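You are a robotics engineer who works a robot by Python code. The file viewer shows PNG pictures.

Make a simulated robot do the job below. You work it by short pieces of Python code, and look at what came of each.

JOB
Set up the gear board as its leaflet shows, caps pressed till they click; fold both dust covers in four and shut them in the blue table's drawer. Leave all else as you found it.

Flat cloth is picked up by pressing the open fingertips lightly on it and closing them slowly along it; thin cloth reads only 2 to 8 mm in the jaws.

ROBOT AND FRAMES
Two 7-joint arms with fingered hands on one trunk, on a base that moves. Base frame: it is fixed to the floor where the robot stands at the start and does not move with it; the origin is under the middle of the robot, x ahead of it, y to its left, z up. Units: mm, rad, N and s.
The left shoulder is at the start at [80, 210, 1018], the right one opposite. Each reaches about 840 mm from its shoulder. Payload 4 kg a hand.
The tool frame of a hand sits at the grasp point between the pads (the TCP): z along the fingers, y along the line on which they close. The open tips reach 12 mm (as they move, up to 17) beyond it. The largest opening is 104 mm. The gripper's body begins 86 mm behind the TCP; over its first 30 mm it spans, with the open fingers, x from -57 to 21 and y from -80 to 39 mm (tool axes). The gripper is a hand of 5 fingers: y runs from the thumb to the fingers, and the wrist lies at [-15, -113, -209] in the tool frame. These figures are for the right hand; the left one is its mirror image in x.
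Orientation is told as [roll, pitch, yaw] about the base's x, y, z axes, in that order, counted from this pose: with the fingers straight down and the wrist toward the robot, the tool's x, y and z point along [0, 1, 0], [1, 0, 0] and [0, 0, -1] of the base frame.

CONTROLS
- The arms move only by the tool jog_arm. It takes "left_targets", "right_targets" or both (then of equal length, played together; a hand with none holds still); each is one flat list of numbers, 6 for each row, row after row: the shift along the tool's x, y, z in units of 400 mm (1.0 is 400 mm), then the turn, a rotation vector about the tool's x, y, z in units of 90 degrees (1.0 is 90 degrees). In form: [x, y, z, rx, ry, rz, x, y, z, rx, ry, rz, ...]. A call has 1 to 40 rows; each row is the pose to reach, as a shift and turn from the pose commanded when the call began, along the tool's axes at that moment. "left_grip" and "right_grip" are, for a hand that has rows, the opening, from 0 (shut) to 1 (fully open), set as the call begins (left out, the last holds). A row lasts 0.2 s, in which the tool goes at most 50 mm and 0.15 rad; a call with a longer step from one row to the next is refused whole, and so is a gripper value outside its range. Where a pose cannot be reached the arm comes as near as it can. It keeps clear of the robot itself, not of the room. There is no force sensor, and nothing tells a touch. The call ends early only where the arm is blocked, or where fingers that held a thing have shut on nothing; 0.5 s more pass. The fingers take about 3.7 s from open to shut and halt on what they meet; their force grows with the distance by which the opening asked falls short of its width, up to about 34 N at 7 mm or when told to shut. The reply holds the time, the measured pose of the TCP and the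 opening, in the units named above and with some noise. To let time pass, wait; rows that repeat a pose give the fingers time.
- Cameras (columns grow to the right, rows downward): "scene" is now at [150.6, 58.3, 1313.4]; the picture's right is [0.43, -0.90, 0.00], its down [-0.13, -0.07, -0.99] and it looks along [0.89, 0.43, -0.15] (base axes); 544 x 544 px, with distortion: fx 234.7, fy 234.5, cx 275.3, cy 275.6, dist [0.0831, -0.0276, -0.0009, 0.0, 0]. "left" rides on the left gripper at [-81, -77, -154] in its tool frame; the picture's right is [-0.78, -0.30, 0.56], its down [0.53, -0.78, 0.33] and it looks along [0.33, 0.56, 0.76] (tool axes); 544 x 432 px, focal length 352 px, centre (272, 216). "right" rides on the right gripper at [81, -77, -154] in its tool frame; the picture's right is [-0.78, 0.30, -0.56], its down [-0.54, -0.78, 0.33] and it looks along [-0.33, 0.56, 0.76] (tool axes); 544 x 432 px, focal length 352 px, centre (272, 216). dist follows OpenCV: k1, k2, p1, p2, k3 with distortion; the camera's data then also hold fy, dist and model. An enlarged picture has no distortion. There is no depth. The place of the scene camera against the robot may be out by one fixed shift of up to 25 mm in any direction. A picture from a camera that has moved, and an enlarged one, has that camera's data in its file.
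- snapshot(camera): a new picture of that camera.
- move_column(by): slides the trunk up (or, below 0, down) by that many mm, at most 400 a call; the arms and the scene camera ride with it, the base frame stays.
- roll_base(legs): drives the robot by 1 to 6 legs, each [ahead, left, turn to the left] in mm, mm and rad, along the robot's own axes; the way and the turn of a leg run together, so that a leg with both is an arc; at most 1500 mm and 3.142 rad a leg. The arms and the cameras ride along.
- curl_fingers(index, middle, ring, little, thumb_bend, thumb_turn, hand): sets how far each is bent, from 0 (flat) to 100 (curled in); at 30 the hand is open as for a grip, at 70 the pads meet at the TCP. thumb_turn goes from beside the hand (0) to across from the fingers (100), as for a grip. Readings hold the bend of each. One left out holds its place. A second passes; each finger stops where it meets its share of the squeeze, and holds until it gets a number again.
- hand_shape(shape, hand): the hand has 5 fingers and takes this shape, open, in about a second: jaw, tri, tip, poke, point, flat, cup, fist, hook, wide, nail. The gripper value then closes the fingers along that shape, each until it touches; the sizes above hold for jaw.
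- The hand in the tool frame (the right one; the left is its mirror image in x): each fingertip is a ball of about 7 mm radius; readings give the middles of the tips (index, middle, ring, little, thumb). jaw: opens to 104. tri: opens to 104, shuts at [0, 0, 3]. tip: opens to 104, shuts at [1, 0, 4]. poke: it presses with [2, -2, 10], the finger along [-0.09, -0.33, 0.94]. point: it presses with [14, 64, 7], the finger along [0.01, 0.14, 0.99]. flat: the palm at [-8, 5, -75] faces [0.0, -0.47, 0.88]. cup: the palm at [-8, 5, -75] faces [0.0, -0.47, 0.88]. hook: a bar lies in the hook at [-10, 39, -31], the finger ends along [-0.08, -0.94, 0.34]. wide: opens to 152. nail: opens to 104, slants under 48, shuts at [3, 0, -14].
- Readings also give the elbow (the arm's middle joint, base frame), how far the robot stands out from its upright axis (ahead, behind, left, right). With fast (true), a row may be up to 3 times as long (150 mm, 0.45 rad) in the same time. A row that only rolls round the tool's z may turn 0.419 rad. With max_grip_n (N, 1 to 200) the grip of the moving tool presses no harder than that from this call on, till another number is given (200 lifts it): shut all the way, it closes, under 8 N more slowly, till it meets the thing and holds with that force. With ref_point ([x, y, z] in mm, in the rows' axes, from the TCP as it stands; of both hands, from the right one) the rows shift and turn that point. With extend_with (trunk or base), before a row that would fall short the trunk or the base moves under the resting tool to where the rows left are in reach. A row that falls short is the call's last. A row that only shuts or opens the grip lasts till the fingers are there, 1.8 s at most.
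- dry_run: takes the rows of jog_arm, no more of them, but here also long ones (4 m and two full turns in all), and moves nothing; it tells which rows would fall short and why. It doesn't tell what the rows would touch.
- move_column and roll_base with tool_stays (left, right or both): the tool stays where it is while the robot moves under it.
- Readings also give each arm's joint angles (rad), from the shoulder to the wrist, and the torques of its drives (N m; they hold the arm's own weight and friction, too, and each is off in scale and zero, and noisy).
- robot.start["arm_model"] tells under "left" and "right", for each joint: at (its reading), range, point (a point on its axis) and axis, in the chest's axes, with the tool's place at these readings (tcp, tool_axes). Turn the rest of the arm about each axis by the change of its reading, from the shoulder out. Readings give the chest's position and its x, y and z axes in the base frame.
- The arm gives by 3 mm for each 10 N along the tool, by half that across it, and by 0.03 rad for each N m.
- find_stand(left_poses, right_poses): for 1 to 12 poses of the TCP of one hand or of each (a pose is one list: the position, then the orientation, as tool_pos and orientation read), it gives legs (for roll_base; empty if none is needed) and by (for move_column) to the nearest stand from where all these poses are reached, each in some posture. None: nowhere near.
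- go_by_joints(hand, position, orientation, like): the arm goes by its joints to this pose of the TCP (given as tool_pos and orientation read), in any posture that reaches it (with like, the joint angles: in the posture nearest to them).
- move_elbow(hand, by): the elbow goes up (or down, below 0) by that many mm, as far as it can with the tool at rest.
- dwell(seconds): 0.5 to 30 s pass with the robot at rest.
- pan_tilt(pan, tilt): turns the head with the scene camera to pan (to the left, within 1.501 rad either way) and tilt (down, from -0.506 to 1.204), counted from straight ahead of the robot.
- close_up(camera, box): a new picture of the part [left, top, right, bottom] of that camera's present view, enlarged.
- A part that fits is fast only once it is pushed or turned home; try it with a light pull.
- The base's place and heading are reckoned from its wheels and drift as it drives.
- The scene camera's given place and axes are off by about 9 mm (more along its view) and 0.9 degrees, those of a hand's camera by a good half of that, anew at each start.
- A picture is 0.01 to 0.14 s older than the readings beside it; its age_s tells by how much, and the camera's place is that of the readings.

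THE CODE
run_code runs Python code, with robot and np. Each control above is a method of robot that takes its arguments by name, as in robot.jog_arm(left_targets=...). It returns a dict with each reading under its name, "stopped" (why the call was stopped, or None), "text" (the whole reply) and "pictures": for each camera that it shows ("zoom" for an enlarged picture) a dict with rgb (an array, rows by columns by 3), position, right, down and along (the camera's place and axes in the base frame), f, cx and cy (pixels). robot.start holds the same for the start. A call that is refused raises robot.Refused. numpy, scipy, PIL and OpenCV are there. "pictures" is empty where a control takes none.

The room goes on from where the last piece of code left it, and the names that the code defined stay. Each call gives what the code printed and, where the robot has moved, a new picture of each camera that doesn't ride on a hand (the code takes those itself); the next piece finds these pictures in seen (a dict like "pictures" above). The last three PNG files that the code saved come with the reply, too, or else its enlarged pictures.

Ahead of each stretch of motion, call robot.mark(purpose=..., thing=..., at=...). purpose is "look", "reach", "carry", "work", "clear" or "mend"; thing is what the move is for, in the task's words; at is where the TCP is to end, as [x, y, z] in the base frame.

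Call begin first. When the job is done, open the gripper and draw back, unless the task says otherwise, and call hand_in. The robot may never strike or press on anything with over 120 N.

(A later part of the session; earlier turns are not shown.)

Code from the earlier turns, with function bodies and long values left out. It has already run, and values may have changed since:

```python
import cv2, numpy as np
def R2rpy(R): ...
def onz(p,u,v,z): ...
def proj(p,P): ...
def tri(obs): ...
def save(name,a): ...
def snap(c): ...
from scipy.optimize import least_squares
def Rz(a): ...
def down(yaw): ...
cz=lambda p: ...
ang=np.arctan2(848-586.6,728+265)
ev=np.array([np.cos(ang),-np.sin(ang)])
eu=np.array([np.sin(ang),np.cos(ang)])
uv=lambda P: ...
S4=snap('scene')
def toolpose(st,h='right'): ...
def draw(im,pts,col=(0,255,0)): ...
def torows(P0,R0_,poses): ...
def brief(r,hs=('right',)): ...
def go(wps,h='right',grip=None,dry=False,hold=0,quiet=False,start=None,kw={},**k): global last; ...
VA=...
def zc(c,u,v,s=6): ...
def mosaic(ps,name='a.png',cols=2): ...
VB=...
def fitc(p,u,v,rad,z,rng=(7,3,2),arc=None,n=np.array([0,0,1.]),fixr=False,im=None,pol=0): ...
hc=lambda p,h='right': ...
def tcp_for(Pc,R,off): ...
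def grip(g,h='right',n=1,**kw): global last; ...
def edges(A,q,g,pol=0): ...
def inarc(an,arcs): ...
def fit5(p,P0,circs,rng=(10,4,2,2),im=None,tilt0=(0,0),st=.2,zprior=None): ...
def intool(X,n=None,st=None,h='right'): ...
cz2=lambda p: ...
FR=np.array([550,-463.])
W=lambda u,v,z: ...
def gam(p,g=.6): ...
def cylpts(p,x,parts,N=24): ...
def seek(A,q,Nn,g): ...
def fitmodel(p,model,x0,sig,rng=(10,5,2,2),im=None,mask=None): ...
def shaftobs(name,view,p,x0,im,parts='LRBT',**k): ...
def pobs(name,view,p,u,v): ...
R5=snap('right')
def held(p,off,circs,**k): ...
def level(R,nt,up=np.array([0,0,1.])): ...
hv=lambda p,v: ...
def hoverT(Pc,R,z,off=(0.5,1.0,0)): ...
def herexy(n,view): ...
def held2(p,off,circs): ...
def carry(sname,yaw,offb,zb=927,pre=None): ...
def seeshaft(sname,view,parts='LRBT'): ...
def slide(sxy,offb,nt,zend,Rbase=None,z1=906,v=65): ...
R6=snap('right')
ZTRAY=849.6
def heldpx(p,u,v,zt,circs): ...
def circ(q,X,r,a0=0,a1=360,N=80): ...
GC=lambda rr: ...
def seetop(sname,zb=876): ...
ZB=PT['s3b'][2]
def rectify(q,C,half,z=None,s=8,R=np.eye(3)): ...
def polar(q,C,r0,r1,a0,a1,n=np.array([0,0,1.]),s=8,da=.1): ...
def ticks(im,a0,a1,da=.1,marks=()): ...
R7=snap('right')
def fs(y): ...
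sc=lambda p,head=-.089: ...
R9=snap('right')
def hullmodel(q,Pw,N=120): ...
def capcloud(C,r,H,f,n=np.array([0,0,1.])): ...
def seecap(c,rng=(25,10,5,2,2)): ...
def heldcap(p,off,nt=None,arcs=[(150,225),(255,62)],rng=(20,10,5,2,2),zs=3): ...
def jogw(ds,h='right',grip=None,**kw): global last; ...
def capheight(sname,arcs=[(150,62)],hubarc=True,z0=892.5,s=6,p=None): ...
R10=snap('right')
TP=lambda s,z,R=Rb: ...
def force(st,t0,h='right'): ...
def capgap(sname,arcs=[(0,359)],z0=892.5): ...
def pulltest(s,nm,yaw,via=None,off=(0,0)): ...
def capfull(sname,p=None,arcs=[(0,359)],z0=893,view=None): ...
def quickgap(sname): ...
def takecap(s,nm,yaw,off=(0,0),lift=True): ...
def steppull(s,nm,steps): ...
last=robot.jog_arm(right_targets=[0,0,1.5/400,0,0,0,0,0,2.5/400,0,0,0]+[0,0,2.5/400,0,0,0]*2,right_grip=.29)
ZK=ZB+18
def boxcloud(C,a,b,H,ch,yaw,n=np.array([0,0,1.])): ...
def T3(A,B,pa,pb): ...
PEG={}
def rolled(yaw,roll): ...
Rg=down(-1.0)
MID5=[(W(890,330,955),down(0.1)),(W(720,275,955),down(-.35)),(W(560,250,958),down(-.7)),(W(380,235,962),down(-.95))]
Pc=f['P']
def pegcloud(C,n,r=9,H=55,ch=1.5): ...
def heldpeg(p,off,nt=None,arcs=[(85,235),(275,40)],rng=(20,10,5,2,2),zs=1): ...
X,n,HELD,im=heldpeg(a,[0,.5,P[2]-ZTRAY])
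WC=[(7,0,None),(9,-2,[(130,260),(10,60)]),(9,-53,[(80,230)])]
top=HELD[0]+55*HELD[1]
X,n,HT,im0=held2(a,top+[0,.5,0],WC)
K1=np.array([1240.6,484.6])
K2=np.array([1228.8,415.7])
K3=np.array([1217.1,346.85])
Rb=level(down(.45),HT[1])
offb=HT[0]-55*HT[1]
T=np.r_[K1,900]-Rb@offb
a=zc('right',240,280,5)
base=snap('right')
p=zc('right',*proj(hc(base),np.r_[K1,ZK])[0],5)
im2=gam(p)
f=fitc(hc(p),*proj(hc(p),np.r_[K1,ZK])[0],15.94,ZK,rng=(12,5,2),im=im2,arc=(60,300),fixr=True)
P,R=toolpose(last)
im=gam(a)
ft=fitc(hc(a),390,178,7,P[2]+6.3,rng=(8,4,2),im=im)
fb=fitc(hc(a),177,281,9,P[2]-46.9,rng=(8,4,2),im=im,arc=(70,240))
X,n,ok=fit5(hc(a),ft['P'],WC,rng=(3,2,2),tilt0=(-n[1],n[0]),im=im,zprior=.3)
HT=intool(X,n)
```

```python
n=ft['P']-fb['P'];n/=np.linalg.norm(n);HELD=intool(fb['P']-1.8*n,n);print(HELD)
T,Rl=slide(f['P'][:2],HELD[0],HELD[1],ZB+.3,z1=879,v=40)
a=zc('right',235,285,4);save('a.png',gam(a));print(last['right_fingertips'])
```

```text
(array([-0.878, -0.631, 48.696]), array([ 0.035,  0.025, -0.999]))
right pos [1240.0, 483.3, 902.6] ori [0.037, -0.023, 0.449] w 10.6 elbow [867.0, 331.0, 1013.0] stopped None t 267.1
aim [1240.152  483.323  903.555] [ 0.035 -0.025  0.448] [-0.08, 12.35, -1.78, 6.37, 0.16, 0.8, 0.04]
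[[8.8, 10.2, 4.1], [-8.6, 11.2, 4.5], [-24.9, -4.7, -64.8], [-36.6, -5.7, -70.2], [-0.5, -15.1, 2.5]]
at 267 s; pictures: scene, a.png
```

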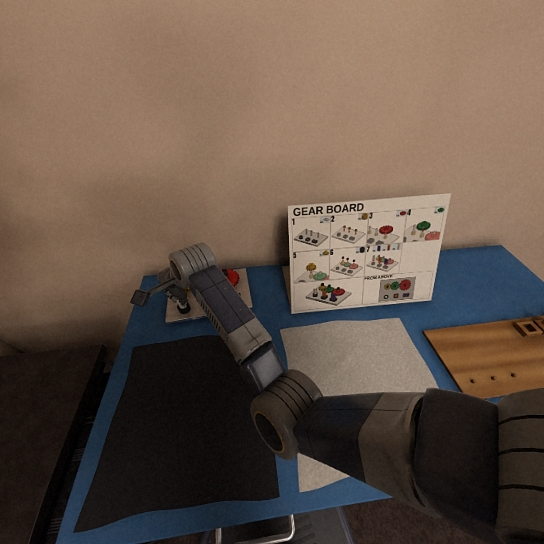

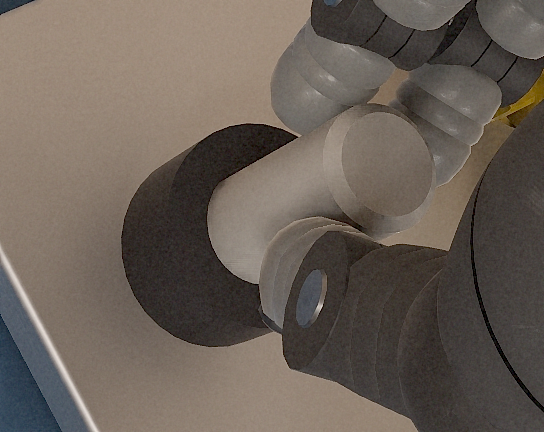

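```python
t0=last['right_joint torques'];z0=last['right_tool_pos'][2];rad=np.array([np.cos(.48),np.sin(.48),0])
robot.mark(purpose='work',thing='white peg',at=list(T(ZB)))
v=np.array([0,0,-7])-.3*7*rad;jogw([v/3,v*2/3,v],grip=0,max_grip_n=14);print(z0-last['right_tool_pos'][2],force(last,t0)[0])
robot.mark(purpose='clear',thing='white peg',at=[1240,483,950])
jogw([-v*.4,-v*.7,-v*.7,-v*.7,-v*.7],grip=.28)
a=zc('right',240,280,5);im=gam(a)
ft=fitc(hc(a),*proj(hc(a),np.r_[K1,909.7])[0],7.2,909.7,rng=(14,6,3,2),im=im);print(ft)
fk1=fitc(hc(a),*proj(hc(a),np.r_[K1,ZK])[0],15.94,ZK,rng=(12,5,2),im=im,arc=(60,300),fixr=True);print(fk1);save('a.png',im)
```

```text
right pos [1240.0, 483.7, 901.4] ori [0.037, -0.031, 0.449] w 10.1 elbow [866.1, 330.0, 1012.0] stopped None t 267.9
[0.34, 7.49, -1.36, 2.79, -0.2, -0.02, 0.0]
1.2000000000000455 [-1.224 -0.313  9.162]
right pos [1240.0, 482.7, 900.7] ori [0.037, -0.024, 0.449] w 30.1 elbow [866.1, 330.0, 1012.0] stopped None t 269.4
[0.08, 12.71, -1.79, 6.35, 0.15, 0.83, 0.08]
{'uv': array([397.678, 163.022]), 'k': np.float64(0.03762777967432654), 'P': array([1240.655,  484.738,  909.7  ]), 'r': np.float64(7.176835540554158), 'ok': 0.92}
{'uv': array([239.462, 241.548]), 'k': np.float64(0.07184450677842961), 'P': array([1240.624,  484.771,  872.557]), 'r': np.float64(15.940110215206733), 'ok': 0.72}
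at 269 s; pictures: scene, a.png
```

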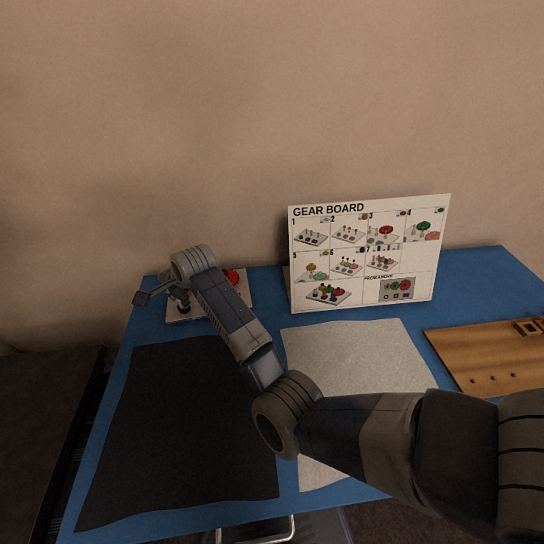

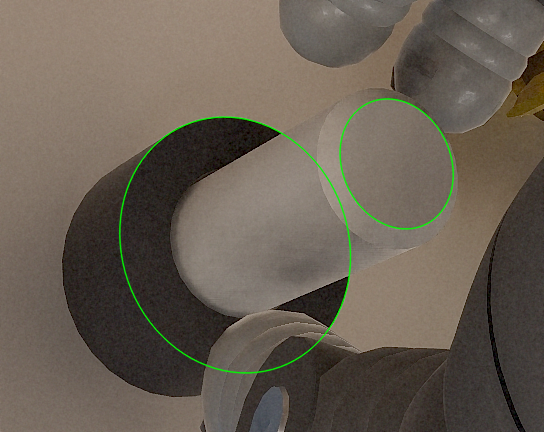

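```python
gp=np.array([.3,.3,4.])
GT=lambda c,z,R:np.r_[c[0],c[1],z]-R@gp
Rg=rolled(-.227,-.25)
robot.mark(purpose='reach',thing='orange peg',at=list(GT(PEG['orange'],895,Rg)))
P,R=toolpose(last)
MID6=[(W(890,320,960),rolled(.1,-.05)),(W(720,275,960),rolled(-.25,-.1)),(W(560,250,960),rolled(-.35,-.15)),(W(350,245,962),rolled(-.3,-.22))]
wp=[(P+[0,0,50],R)]+MID6+[(GT(PEG['orange'],958,Rg)+[0,15,0],Rg),(GT(PEG['orange'],938,Rg),Rg)]
print(go(wp+[(GT(PEG['orange'],895,Rg),Rg)],v=240,w=.68,blend=25,dry=True))
go(wp,v=240,w=.68,blend=25);print(last['right_joint angles'])
base=snap('right');p=zc('right',*proj(hc(base),PEG['orange']-[0,0,12])[0],5)
EDG=lambda C,a,b,yaw,ch=1.8,n=np.array([0,0,1.]):boxcloud(C,a,b,55,ch,yaw,n)
def wire(q,V,im,col=(0,255,0)):
    u=proj(q,V)-.5
    for k in range(3): draw(im,u[[4*k,4*k+1,4*k+2,4*k+3,4*k]],col)
    for i in range(4): draw(im,u[[i,4+i,8+i]],col)
im=gam(p);wire(hc(p),EDG(np.r_[PEG['orange'][:2],904.7],17,17,-.227),im);mosaic([gam(p),im],'a.png')
```

```text
every row is in reach
right fingertips at the last pose, as now bent (base frame): [[858.0, -394.0, 892.0], [856.0, -412.0, 897.0], [827.0, -405.0, 960.0], [824.0, -414.0, 968.0], [814.0, -393.0, 895.0]]
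right pos [836.4, -396.8, 940.9] ori [-0.246, 0.002, -0.225] w 30.1 elbow [803.0, -46.0, 1104.0] stopped None t 275.7
[1.197, 1.147, 0.794, 0.703, -0.066, -1.438, -1.637]
at 276 s; pictures: scene, a.png
```

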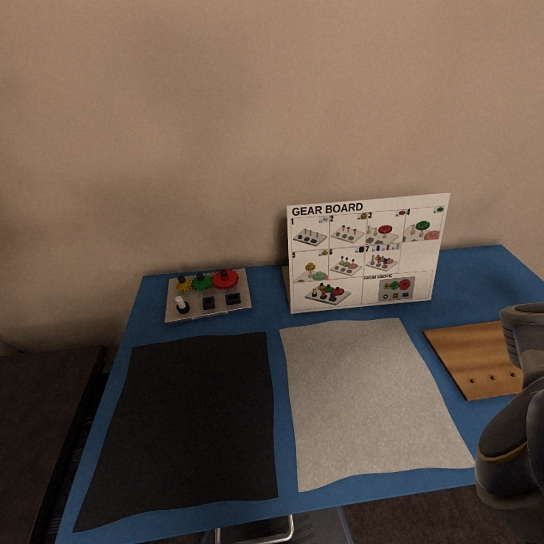

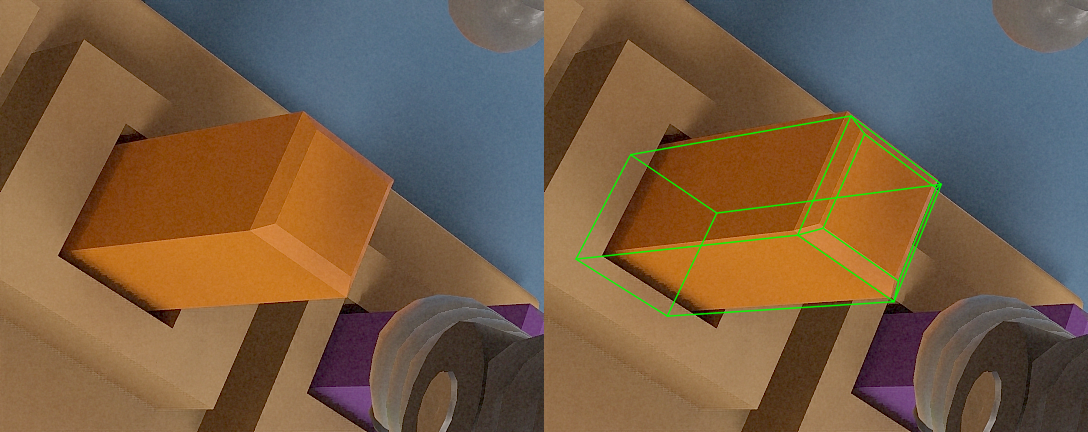

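```python
def segs(q,V,E,N=16):
    Q=[];NN=[]
    for e in E:
        i,j=e[:2];s0,s1=e[2:] if len(e)>2 else (.08,.92)
        s=np.linspace(s0,s1,N)[:,None];u=proj(q,V[i]*(1-s)+V[j]*s);d=u[-1]-u[0];d/=np.linalg.norm(d);Q.append(u);NN.append(np.tile([d[1],-d[0]],(N,1)))
    return np.concatenate(Q),np.concatenate(NN)
def fitbox(p,x0,a,b,E,sig,rng=(7,4,2,2)):
    """x: top centre xyz, yaw, tilt x, tilt y"""
    q=hc(p);im=gam(p);nn=lambda x:np.r_[x[4],x[5],1]/np.sqrt(1+x[4]**2+x[5]**2)
    x,ok=fitmodel(q,lambda x:segs(q,EDG(x[:3],a,b,x[3],n=nn(x)),E),x0,sig,rng=rng,im=im);print('box',x,ok);return x,nn(x),im
ETOP=[(4,7),(7,6),(0,3),(3,2),(4,5),(5,6),(4,8,.05,.6),(7,11,.05,.65),(6,10,.05,.6)]
x,n,im0=fitbox(p,np.r_[PEG['orange'][:2],904.7,-.227,0,0],17,17,ETOP,[5,5,.1,.1,.003,.003])
Rg=rolled(x[3],-.25);Pc=x[:2]
go([(GT(Pc,915,Rg),Rg),(GT(Pc,894.5,Rg),Rg)],v=90,acc=300,blend=5)
assert abs(last['right_tool_pos'][2]-GT(Pc,894.5,Rg)[2])<1.8
grip(0,max_grip_n=8)
robot.mark(purpose='carry',thing='orange peg',at=[1229,416,904])
P,R=toolpose(last);go([(P+[0,0,35],R)],v=120);print(last['right_fingertips'])
a=zc('right',232,285,4);im=gam(a);x1=x.copy();x1[2]+=toolpose(last)[0][2]-P[2];wire(hc(a),EDG(x1[:3],17,17,x1[3]),im);mosaic([im0,gam(a),im],'a.png',3)
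```

```text
box [ 837.036 -397.384  905.33    -0.227    0.001    0.   ] 0.99
right pos [837.4, -397.4, 898.5] ori [-0.255, -0.003, -0.232] w 30.1 elbow [798.0, -40.0, 1089.0] stopped None t 277.0
right pos [837.3, -397.4, 898.7] ori [-0.255, -0.003, -0.232] w 15.0 elbow [798.0, -40.0, 1089.0] stopped None t 278.5
[[9.1, 11.8, 3.8], [-8.6, 12.0, 4.4], [-25.4, -6.9, -59.0], [-36.1, -6.7, -65.6], [-0.5, -15.5, 2.1]]
right pos [837.5, -397.5, 933.9] ori [-0.255, -0.003, -0.232] w 15.0 elbow [803.0, -44.0, 1098.0] stopped None t 279.5
[[9.1, 11.8, 3.8], [-8.6, 12.0, 4.4], [-25.0, -5.7, -65.0], [-37.2, -5.5, -69.9], [-0.5, -15.5, 2.1]]
at 280 s; pictures: scene, a.png
```

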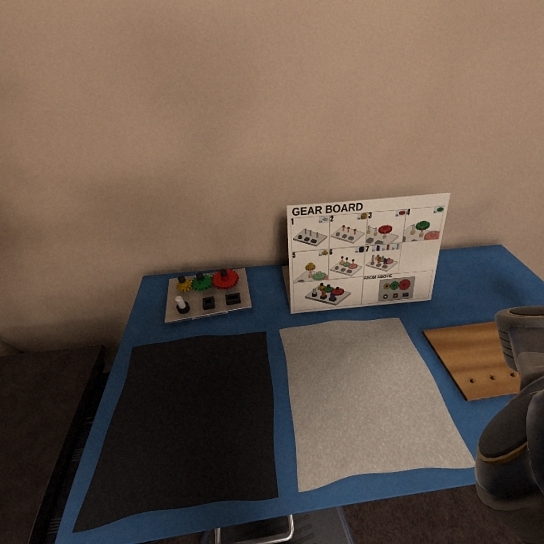

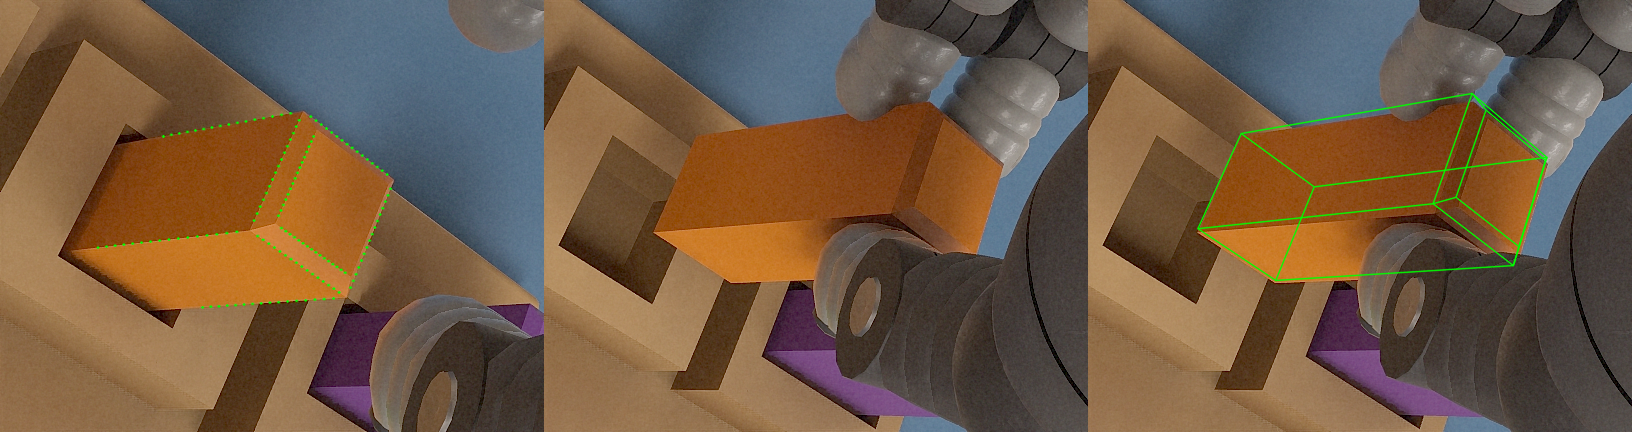

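```python
E1=[(8,11),(11,10),(4,8,.45,.95),(7,11,.3,.95),(6,10,.8,.97),(4,5,.1,.6),(5,6,.1,.7)]
E2=E1+[(4,7),(0,3)]
def heldbox(p,x0,a,b,E1,E2):
    x,n,im=fitbox(p,x0,a,b,E1,[5,5,.1,.1,.1,.1],rng=(14,8,4,2));x,n,im=fitbox(p,x,a,b,E2,[5,5,.4,.1,.1,.1],rng=(3,2,2))
    P,R=toolpose(last);M=level(np.eye(3),n).T@Rz(x[3]);return (R.T@(x[:3]-55*n-P),R.T@M),im
def boxguess(H):
    P,R=toolpose(last);M=R@H[1];n=M[:,2];return np.r_[P+R@H[0]+55*n,np.arctan2(M[1,0],M[0,0]),n[:2]/n[2]]
HB,im0=heldbox(a,x1,17,17,E1,E2);print(HB)
YB=-.1697
def boxpose(H,K,z): R=Rz(YB)@H[1].T;return np.r_[K,z]-R@H[0],R
P,R=toolpose(last);T,Rb=boxpose(HB,K2,897);print(T,R2rpy(Rb))
go([(P+[0,12,33],R)]+[(p+[0,0,6],rolled(y,-.25)) for (p,r),y in zip(MID6[::-1],(-.3,-.35,-.3,-.17))]+[(T+[-55,-25,14],Rb),(T,Rb)],v=240,w=.68,blend=35)
a=zc('right',232,285,4);HB,im=heldbox(a,boxguess(HB),17,17,E1,E2);print(HB)
def sock(K,a,b,E,rng=(10,5,2,2),s=4):
    base=snap('right');p=zc('right',*proj(hc(base),np.r_[K,ZK-6])[0],s);q=hc(p);im=gam(p)
    V=lambda x:np.array([np.r_[x[:2],z]+Rz(x[2])@[sx*a/2,sy*b/2,0] for z in (ZK,ZB) for sx,sy in ((1,1),(1,-1),(-1,-1),(-1,1))])
    x,ok=fitmodel(q,lambda x:segs(q,V(x),E),np.r_[K,YB],[5,5,.01],rng=rng,im=im);print('socket',x,ok,x[:2]-K);return x,im
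xs,im2=sock(K2,31,31,[(0,1,.05,.5),(0,4),(4,7),(7,6),(6,2),(2,1,.05,.3)])
mosaic([im0,im,im2],'a.png',3)
```

```text
box [ 836.044 -397.928  940.571   -0.216   -0.009   -0.012] 0.99
box [ 835.836 -397.425  941.014   -0.216   -0.012   -0.008] 0.99
(array([12.335, -1.264, 46.262]), array([[ 0.014,  0.965, -0.262],
       [ 1.   , -0.016, -0.006],
       [-0.01 , -0.262, -0.965]]))
[1230.386  415.641  944.868] [-0.265  0.006 -0.186]
right pos [1227.8, 417.0, 946.2] ori [-0.264, 0.005, -0.187] w 15.0 elbow [874.0, 356.0, 1033.0] stopped None t 285.1
box [1225.762  417.053  953.342   -0.172   -0.012    0.   ] 0.89
box [1225.781  416.972  953.311   -0.171   -0.012   -0.001] 0.9
(array([12.272, -1.113, 46.293]), array([[ 0.011,  0.964, -0.264],
       [ 1.   , -0.016, -0.016],
       [-0.02 , -0.264, -0.964]]))
socket [1228.747  415.538   -0.168] 1.0 [-0.053 -0.162]
at 285 s; pictures: scene, a.png
```

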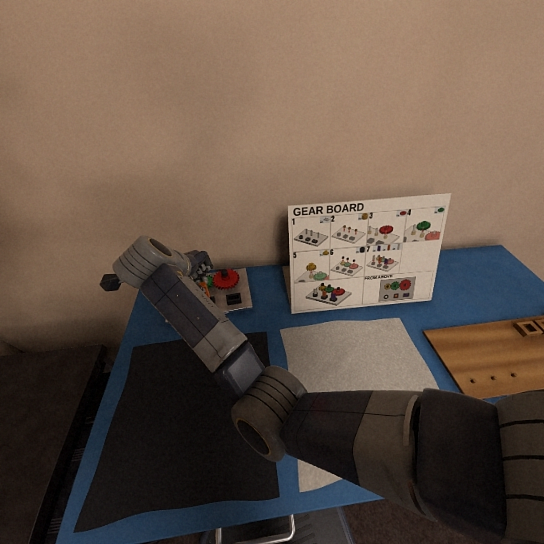

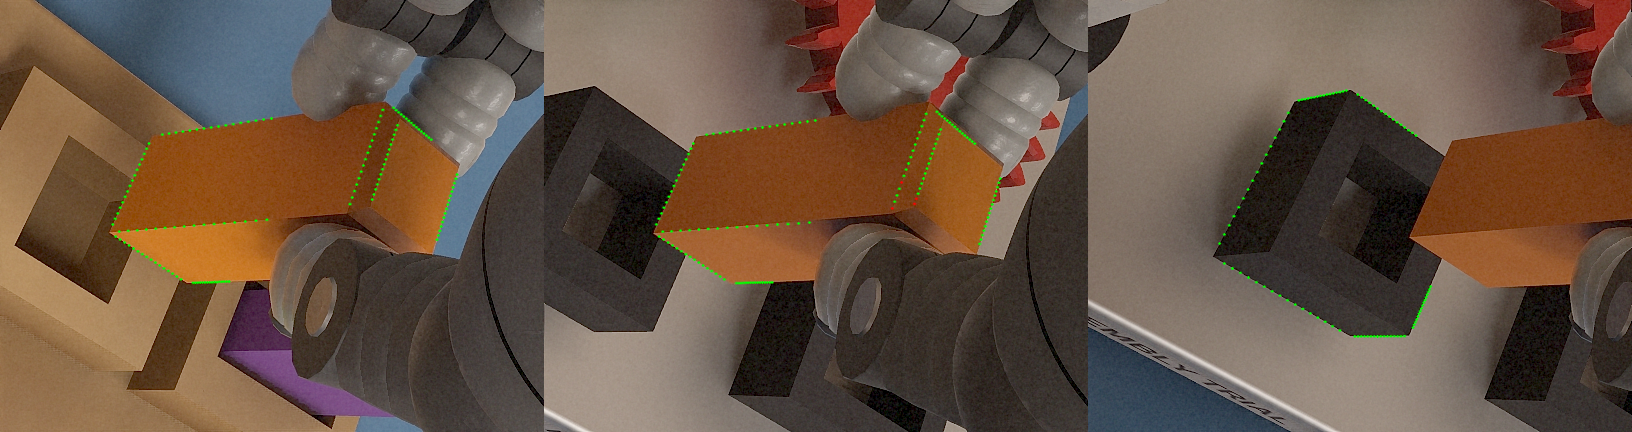

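```python
YB=-.169
def insertbox(H,K,nm):
    T1,Rb=boxpose(H,K,879);T2,_=boxpose(H,K,ZB+1.5)
    go([(T1,Rb),(T2,Rb)],v=42,blend=4,acc=200);print('aim',T2)
    assert abs(last['right_tool_pos'][2]-T2[2])<1.6
    t0=last['right_joint torques'];z0=last['right_tool_pos'][2];rad=np.r_[np.array(K)-[713,206],0];rad/=np.linalg.norm(rad)
    robot.mark(purpose='work',thing=nm,at=list(T2-[0,0,1.5]))
    v=np.array([0,0,-8])-.3*6.5*rad;jogw([v/3,v*2/3,v],grip=0,max_grip_n=14);print(z0-last['right_tool_pos'][2],force(last,t0)[0])
    robot.mark(purpose='clear',thing=nm,at=list(T2+[0,0,50]))
    jogw([-v*.4]+[-v*.7]*4,grip=.28)
insertbox(HB,xs[:2],'orange peg')
a=zc('right',232,285,4);x,n,im=fitbox(a,np.r_[xs[:2],909.7,YB,0,0],17,17,ETOP[:6]+[(4,8,.05,.6),(7,11,.05,.6)],[.1,.1,5,.1,.01,.01],rng=(10,6,3,2));save('a.png',im)
```

```text
right pos [1230.3, 415.8, 903.7] ori [-0.265, 0.017, -0.178] w 15.0 elbow [866.0, 350.0, 1025.0] stopped None t 286.8
aim [1230.682  415.562  903.923]
right pos [1230.0, 415.4, 901.2] ori [-0.262, 0.01, -0.18] w 13.2 elbow [865.0, 349.0, 1023.0] stopped None t 287.6
[-0.83, 7.6, -1.31, 3.05, 0.26, -0.29, 0.07]
2.5 [ 1.416 -0.295  8.257]
right pos [1230.0, 415.5, 901.4] ori [-0.265, 0.018, -0.178] w 30.6 elbow [866.0, 350.0, 1024.0] stopped None t 289.1
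[0.06, 12.72, -2.06, 6.13, -0.71, 0.46, 0.07]
box [1228.587  415.51   909.231   -0.17     0.005   -0.005] 0.96
at 289 s; pictures: scene, a.png
```

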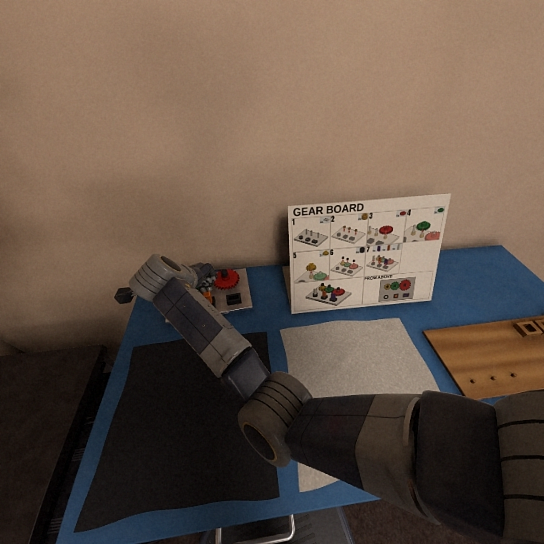

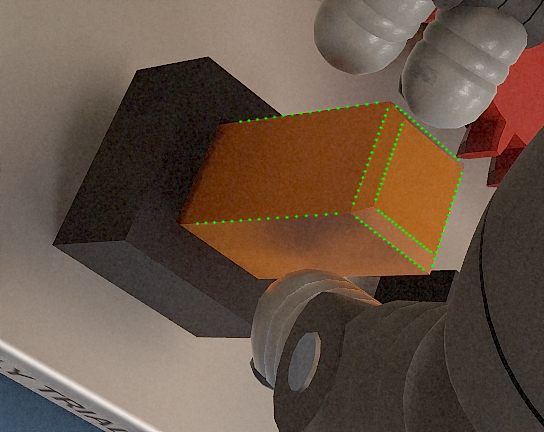

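```python
Rg=rolled(-.227,-.47)
robot.mark(purpose='reach',thing='purple peg',at=list(GT(PEG['purple'],893,Rg)))
P,R=toolpose(last)
MID7=[(W(890,320,960),rolled(-.17,-.27)),(W(720,275,960),rolled(-.3,-.3)),(W(560,250,960),rolled(-.35,-.35)),(W(330,245,960),rolled(-.3,-.42))]
wp=[(P+[0,0,50],R)]+MID7+[(GT(PEG['purple'],955,Rg)+[0,15,0],Rg),(GT(PEG['purple'],936,Rg),Rg)]
t=go(wp+[(GT(PEG['purple'],893,Rg),Rg)],v=240,w=.68,blend=25,dry=True);print(t);assert t.startswith('every')
go(wp,v=240,w=.68,blend=25,grip=.26);print(last['right_joint angles'])
base=snap('right');p=zc('right',*proj(hc(base),PEG['purple']-[0,0,12])[0],4.5)
x,n,im0=fitbox(p,np.r_[PEG['purple'][:2]+[0,.8],904.9,-.227,0,0],12,28,[(4,7),(7,6),(0,3),(3,2),(4,5),(5,6),(4,8,.05,.6),(7,11,.05,.65),(6,10,.05,.6)],[5,5,.05,.1,.003,.003],rng=(9,5,3,2))
save('a.png',im0)
```

```text
every row is in reach
right fingertips at the last pose, as now bent (base frame): [[843.0, -447.0, 891.0], [840.0, -460.0, 899.0], [816.0, -441.0, 961.0], [813.0, -448.0, 971.0], [799.0, -443.0, 896.0]]
right pos [822.5, -446.6, 941.0] ori [-0.47, 0.002, -0.232] w 28.4 elbow [798.0, -49.0, 1107.0] stopped None t 295.3
[1.22, 1.154, 0.82, 0.639, -0.056, -1.21, -1.801]
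box [ 825.355 -448.246  904.908   -0.23    -0.001    0.005] 1.0
at 295 s; pictures: scene, a.png
```

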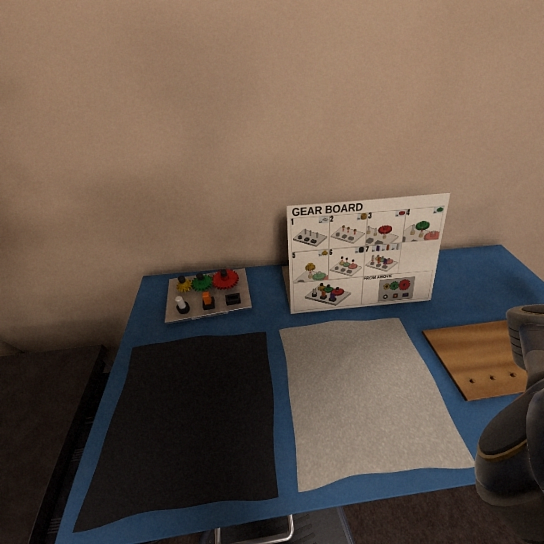

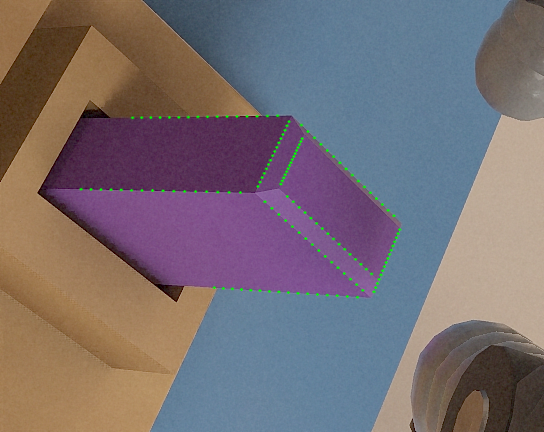

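```python
Rg=rolled(x[3],-.47);Pc=x[:2];gp=np.array([.3,-.8,4.])
go([(GT(Pc,915,Rg),Rg),(GT(Pc,893,Rg),Rg)],v=90,acc=300,blend=5)
assert abs(last['right_tool_pos'][2]-GT(Pc,893,Rg)[2])<2
grip(0,max_grip_n=8)
robot.mark(purpose='carry',thing='purple peg',at=[1217,347,902])
P,R=toolpose(last);go([(P+[0,0,35],R)],v=120);print(last['right_fingertips'])
a=zc('right',215,280,3.5);im=gam(a);x1=x.copy();x1[2]+=toolpose(last)[0][2]-P[2];wire(hc(a),EDG(x1[:3],12,28,x1[3]),im);mosaic([gam(a),im],'a.png',2)
```

```text
right pos [825.9, -447.8, 897.7] ori [-0.47, 0.002, -0.232] w 28.4 elbow [790.0, -47.0, 1097.0] stopped None t 297.2
right pos [826.0, -447.6, 897.6] ori [-0.47, 0.002, -0.232] w 6.8 elbow [790.0, -46.0, 1097.0] stopped None t 298.9
[[9.4, 8.8, 3.9], [-9.5, 10.1, 4.0], [-23.9, -7.2, -59.8], [-36.4, -8.9, -66.2], [-0.5, -13.2, 2.2]]
right pos [825.2, -447.8, 932.5] ori [-0.47, 0.002, -0.232] w 6.4 elbow [799.0, -49.0, 1107.0] stopped None t 300.0
[[9.4, 8.8, 3.9], [-9.5, 10.1, 4.0], [-25.3, -4.8, -65.4], [-36.7, -5.9, -70.2], [-0.5, -13.2, 2.2]]
at 300 s; pictures: scene, a.png
```

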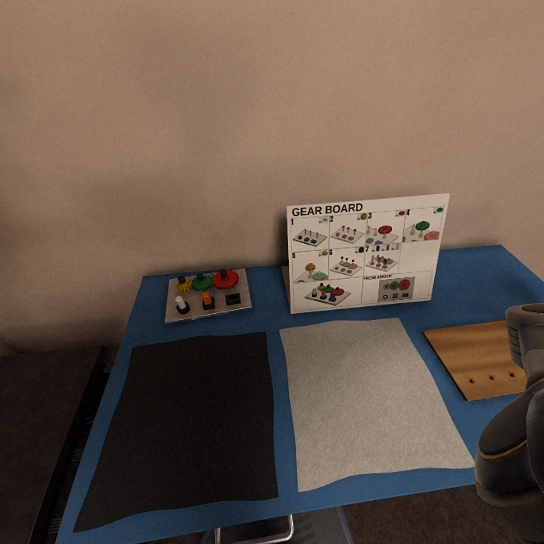

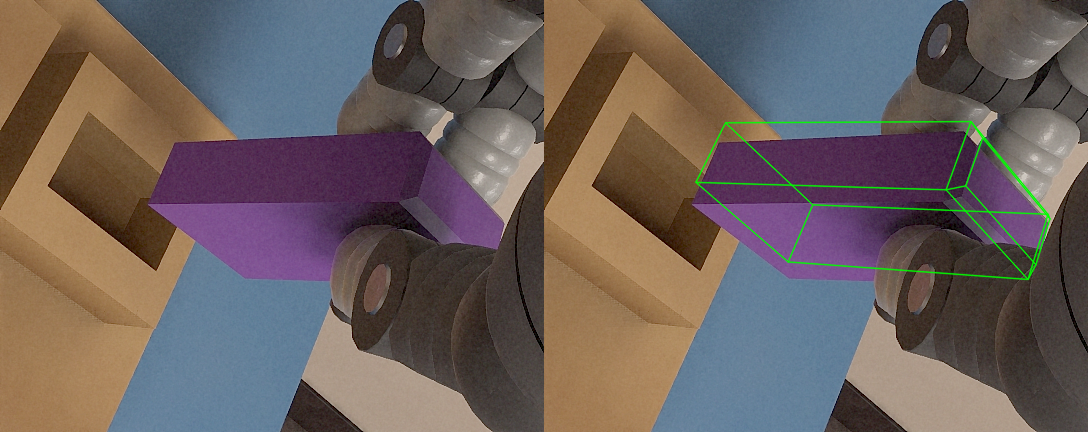

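```python
def boxinit(p,x0,a,b,C):
    q=hc(p);nn=lambda x:np.r_[x[4],x[5],1]/np.sqrt(1+x[4]**2+x[5]**2)
    s=least_squares(lambda x:np.r_[(proj(q,EDG(x[:3],a,b,x[3],n=nn(x))[list(C)])-np.array(list(C.values()))-.5).ravel(),(x[2]-x0[2])/.5],x0);print(s.x,s.fun.round(1));return s.x
x2=boxinit(a,x1,12,28,{8:(175,142),11:(149,203),10:(245,279),4:(421,132),7:(398,200)})
E1p=[(8,11),(11,10),(4,8,.05,.95),(7,11,.3,.95),(6,10,.75,.97),(4,5,.1,.8)];E2p=E1p+[(4,7),(0,3)]
HB,im0=heldbox(a,x2,12,28,E1p,E2p);print(HB)
P,R=toolpose(last);T,Rb=boxpose(HB,K3,897);print(T,R2rpy(Rb))
go([(P+[0,14,30],R)]+[(p+[0,0,6],rolled(y,-.47)) for (p,r),y in zip(MID7[::-1],(-.3,-.35,-.3,-.2))]+[(T+[-45,-12,14],Rb),(T,Rb)],v=240,w=.68,blend=30)
a=zc('right',215,280,3.5);HB,im=heldbox(a,boxguess(HB),12,28,E1p,E2p);print(HB)
xs,im2=sock(K3,25.8,41.8,[(0,1,.05,.4),(0,4),(4,7),(7,6),(6,2),(2,1,.05,.3)])
mosaic([im0,im,im2],'a.png',3)
```

```text
[ 823.951 -448.212  939.73    -0.212    0.034    0.016] [ 0.9  0.1 -0.6  0.1 -0.2 -0.1 -0.3 -0.9  0.3  0.7 -0.2]
box [ 824.042 -447.936  939.745   -0.2      0.036    0.016] 0.98
box [ 823.946 -447.789  939.896   -0.2      0.035    0.016] 0.98
(array([20.153, -2.776, 43.118]), array([[ 0.041,  0.901, -0.432],
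       [ 0.999, -0.032,  0.028],
       [ 0.011, -0.433, -0.902]]))
[1218.605  347.003  944.652] [-0.447 -0.028 -0.201]
right pos [1215.9, 350.5, 944.7] ori [-0.454, -0.03, -0.197] w 6.8 elbow [861.0, 339.0, 1014.0] stopped None t 305.2
box [1214.244  349.846  952.072   -0.152   -0.009   -0.009] 0.94
box [1214.119  349.911  952.291   -0.152   -0.01    -0.012] 0.96
(array([20.617, -2.617, 42.62 ]), array([[ 0.05 ,  0.891, -0.451],
       [ 0.999, -0.045,  0.022],
       [-0.   , -0.451, -0.892]]))
socket [1216.742  347.066   -0.172] 1.0 [-0.358  0.216]
at 305 s; pictures: scene, a.png
```

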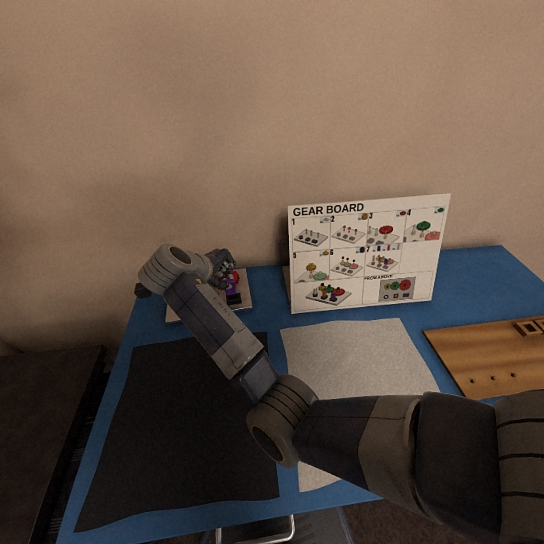

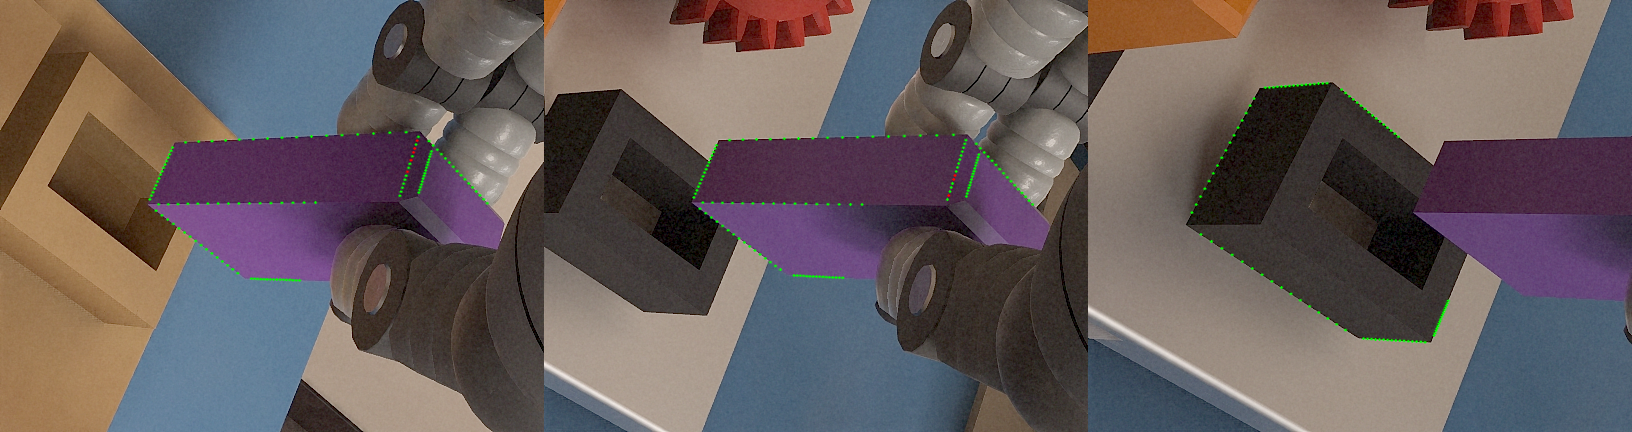

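```python
YB=-.171
insertbox(HB,xs[:2],'purple peg')
a=zc('right',215,280,3.5);x,n,im=fitbox(a,np.r_[xs[:2],909.5,YB,0,0],12,28,[(4,7),(0,3),(4,5),(4,8,.05,.6),(7,11,.05,.6)],[.1,.1,5,.1,.01,.01],rng=(8,5,3,2));save('a.png',im)
```

```text
right pos [1218.4, 346.5, 902.9] ori [-0.466, -0.026, -0.215] w 7.3 elbow [855.0, 331.0, 1006.0] stopped None t 307.7
aim [1218.452  347.531  903.441]
right pos [1218.2, 346.8, 899.8] ori [-0.462, -0.031, -0.215] w 7.5 elbow [854.0, 330.0, 1005.0] stopped None t 308.7
[-0.06, 7.47, -0.58, 2.3, 0.59, -0.3, 0.08]
3.1000000000000227 [ 0.33  -0.398  9.953]
right pos [1217.5, 346.3, 900.5] ori [-0.464, -0.023, -0.215] w 29.0 elbow [855.0, 330.0, 1005.0] stopped None t 310.1
[-0.06, 11.94, -2.12, 5.83, -0.87, 0.43, 0.09]
box [1216.767  347.072  909.422   -0.17     0.001    0.002] 1.0
at 310 s; pictures: scene, a.png
```

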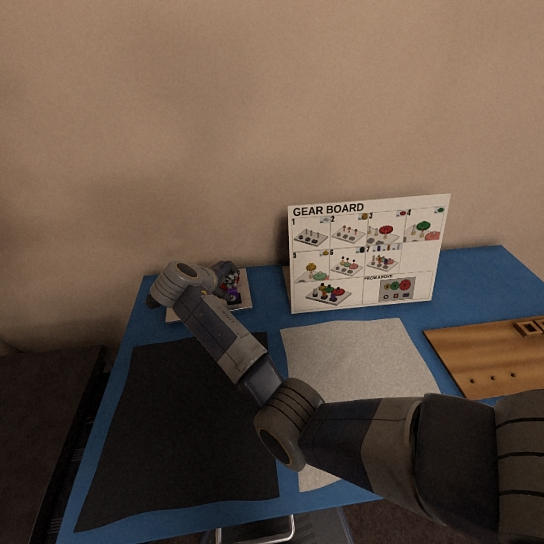

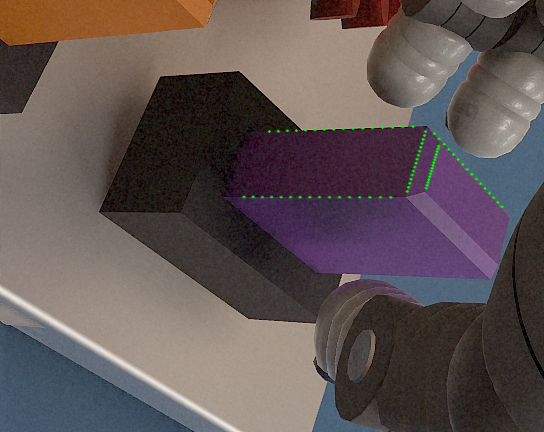

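```python
brief(last,('right','left'))
print('tray bottom corner',onz(hc(VB[5]),263,378,ZTRAY))
print('light FR',tri([(hv(VA[2],'A'),254.5,375.5),(sc(S4),400.5,318.5)]))
print('table BL',tri([(hc(R9),183.5,123.5),(sc(S4),143,276.5),(hc(R5),84,2.5)]))
print('table BR',tri([(hc(R6),407.5,96),(hc(R7),231,79),(hc(R10),439,177)]))
ZT=838
DK=np.array([onz(sc(S4),*q,ZT+1) for q in [(74,533),(279,498),(266,332),(133,348)]]);LT=np.array([onz(sc(S4),*q,ZT+1) for q in [(300,492),(473,467),(400,318),(280,330)]])
for Q in (DK,LT): print(Q[:,:2],[uv(p) for p in Q],np.linalg.norm(Q-np.roll(Q,-1,0),axis=1))
print('edge',[uv(onz(sc(S4),*q,ZT)) for q in [(57,541),(200,532),(330,508),(474,483),(143,276)]])
def topview(q,u0,u1,v0,v1,z,s=1.):
    U,Vv=np.meshgrid(np.arange(u1,u0,-1/s),np.arange(v1,v0,-1/s))
    Pw=np.c_[FR+np.outer(U.ravel(),eu)+np.outer(Vv.ravel(),ev),np.full(U.size,z)]
    u=proj(q,Pw).astype(np.float32)-.5
    im=gam(cv2.remap(q['rgb'],u[:,0].reshape(U.shape),u[:,1].reshape(U.shape),cv2.INTER_CUBIC))
    for a in range(int(np.ceil(u0/50)*50),int(u1),50):
        X=int((u1-a)*s);cv2.line(im,(X,0),(X,8),(0,255,255),1);cv2.putText(im,str(a),(X-14,20),0,.38,(0,255,255),1)
    for a in range(int(np.ceil(v0/50)*50),int(v1),50):
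        Y=int((v1-a)*s);cv2.line(im,(0,Y),(8,Y),(0,255,255),1);cv2.putText(im,str(a),(10,Y+4),0,.38,(0,255,255),1)
    return im
save('a.png',topview(sc(S4),380,1280,-120,640,ZT,1.2))
```

```text
right pos [1217.5, 346.3, 900.5] ori [-0.464, -0.023, -0.215] w 29.0 elbow [855.0, 330.0, 1005.0] stopped None t 310.1
left pos [1132.0, 721.9, 1259.2] ori [0.0, 0.002, -0.091] w 103.6 elbow [916.0, 876.0, 1219.0] stopped None t 310.1
tray bottom corner [776.673 -65.093 849.6  ]
light FR (array([994.254, -77.261, 846.509]), [1.57, 1.57])
table BL (array([1434.856,  592.333,  838.964]), [2.91, 4.38, 1.74])
table BR (array([ 859.994, -257.711, 1045.55 ]), [42.78, 41.18, 11.05])
[[ 868.666  711.183]
 [ 780.883  378.607]
 [1094.036  289.907]
 [1181.518  625.081]] [array([1217.,    9.]), array([873.,   9.]), array([867., 334.]), array([1213.,  334.])] [343.966 325.473 346.403 324.485]
[[ 774.067  340.276]
 [ 689.226   19.102]
 [ 997.183  -83.45 ]
 [1085.37   251.358]] [array([834.,  12.]), array([502.,  12.]), array([481., 336.]), array([827., 336.])] [332.191 324.583 346.228 323.753]
edge [array([1242.,    2.]), array([1009.,  -15.]), array([785., -13.]), array([514., -10.]), array([1252.,  592.])]
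at 310 s; pictures: a.png
```

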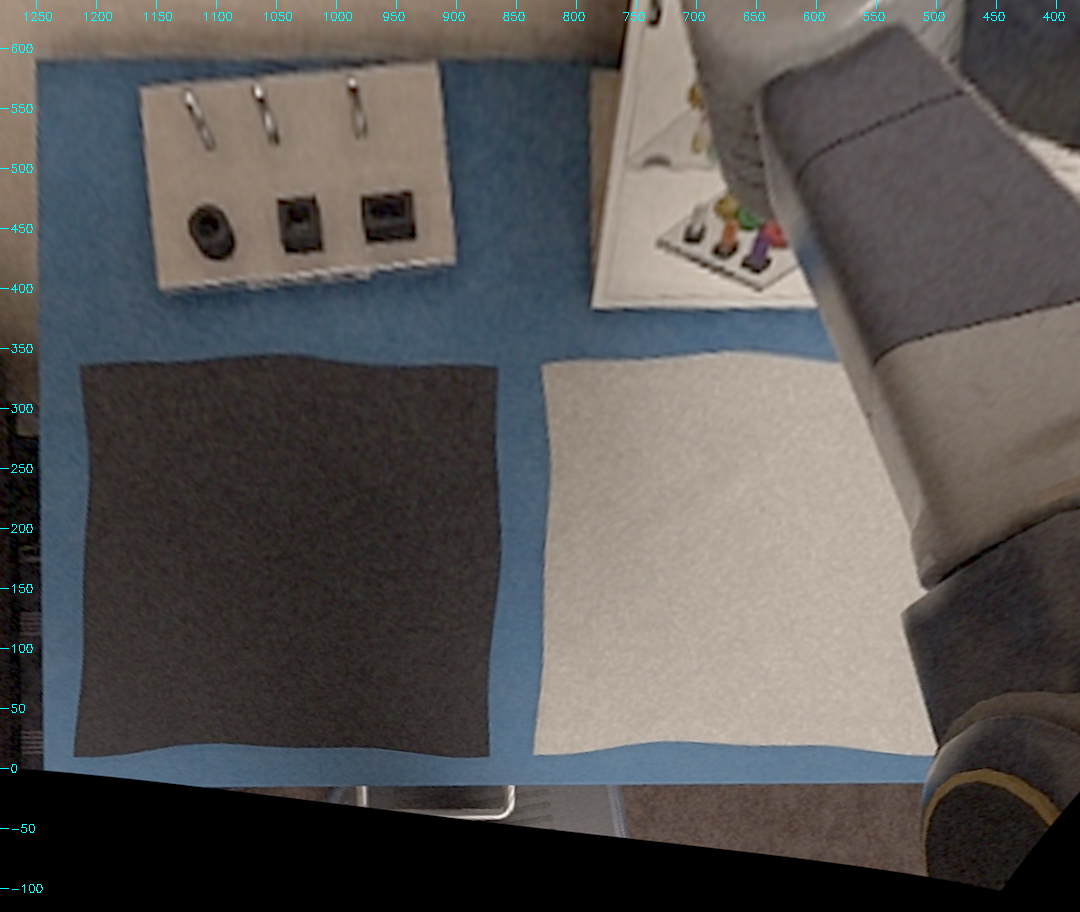

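```python
print('table corners',tri([(hc(R9),183.5,123.5),(hc(R5),84,2.5)]),tri([(hc(R6),407.5,96),(hc(R10),439,177)]))
robot.mark(purpose='clear',thing='purple peg',at=list(W(950,380,1000)))
P,R=toolpose(last)
go([(P+[0,0,45],R),(W(950,380,1000),down(-.1))],v=200,blend=20,grip=.45)
bx,by,bh=last['robot x, y, heading'];tgt=W(870,-380,0)[:2];dh=-ang-bh
leg=Rz(-(bh+dh/2))[:2,:2]@(tgt-[bx,by]);print(tgt,leg,dh)
robot.mark(purpose='reach',thing='light dust cover',at=list(W(495,300,950)))
last=robot.roll_base(legs=[[float(leg[0]),float(leg[1]),float(dh)]]);print(last['stopped'],last['robot x, y, heading'])
last=robot.pan_tilt(pan=0,tilt=.95);brief(last,('right','left'))
HEAD=last['robot x, y, heading'][2]
S5=snap('scene');R12=snap('right');L2=snap('left');mosaic([gam(R12),gam(L2)],'a.png')
save('b.png',topview(sc(S5,HEAD),380,1280,-120,640,ZT,1.2))
```

```text
table corners (array([1431.358,  588.541,  841.817]), [0.52, 0.52]) (array([1123.059, -634.125,  834.964]), [0.48, 0.48])
right pos [1159.9, 359.0, 999.8] ori [0.002, -0.004, -0.101] w 46.9 elbow [833.0, 333.0, 995.0] stopped None t 312.1
[403.995 475.074] [-253.946    8.944] -0.16840302497389645
None [403.1, 473.5, -0.252]
right pos [892.9, 329.5, 999.7] ori [0.0, -0.003, -0.269] w 46.9 elbow [566.0, 358.0, 995.0] stopped None t 315.7
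left pos [924.8, 692.2, 1259.1] ori [0.0, 0.002, -0.257] w 103.6 elbow [737.0, 879.0, 1219.0] stopped None t 315.7
at 316 s; pictures: scene, a.png, b.png
```

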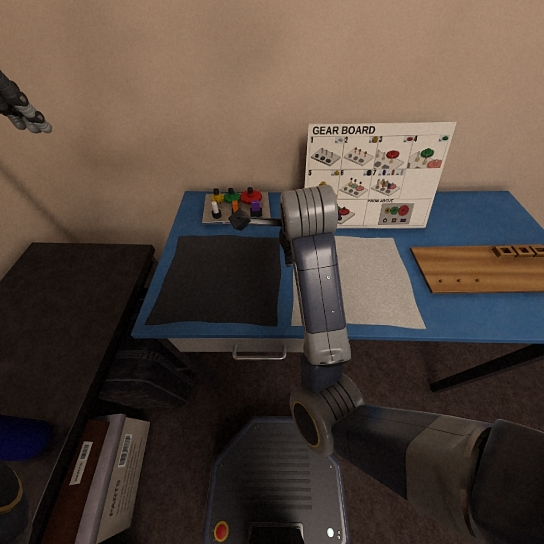

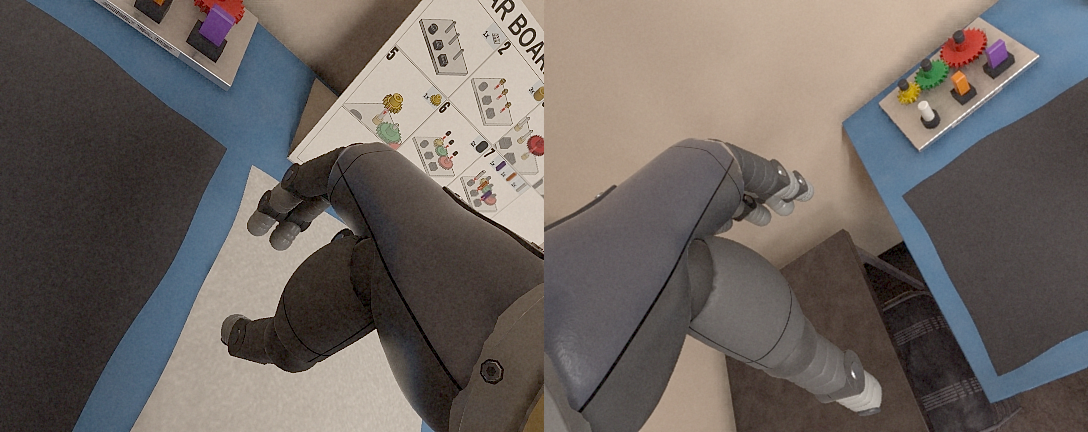

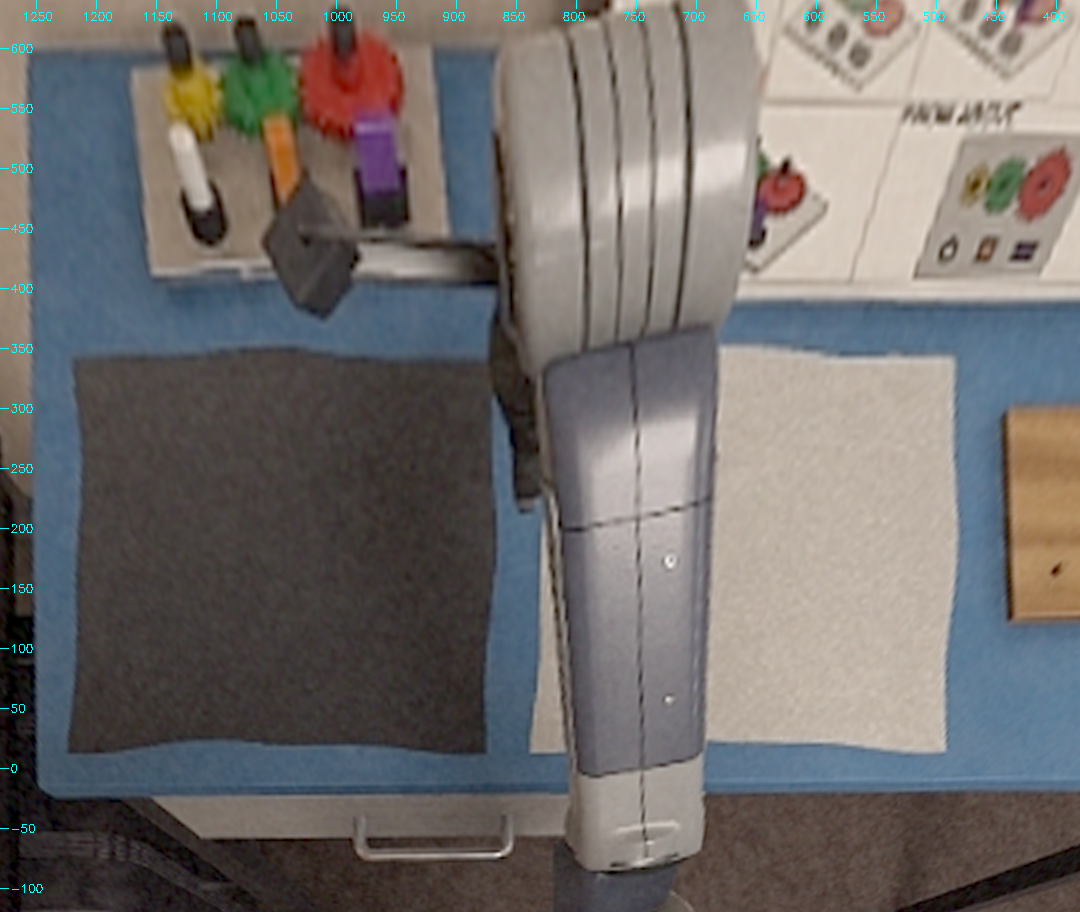

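```python
PA=zc('right',212,55,4);PB=zc('right',245,160,5);PC=zc('left',400,105,3.5);PD=zc('left',372,185,5);PE=zc('left',455,380,5);PF=zc('left',268,188,4)
mosaic([gam(p) for p in (PA,PB,PC,PD,PE,PF)],'a.png',3)
SA=zc('scene',235,225,4.5);SB=zc('scene',215,320,3);SC=zc('scene',400,285,4)
mosaic([gam(p) for p in (SA,SB,SC)],'b.png',3)
stP=last
```

```text
at 316 s; pictures: a.png, b.png
```

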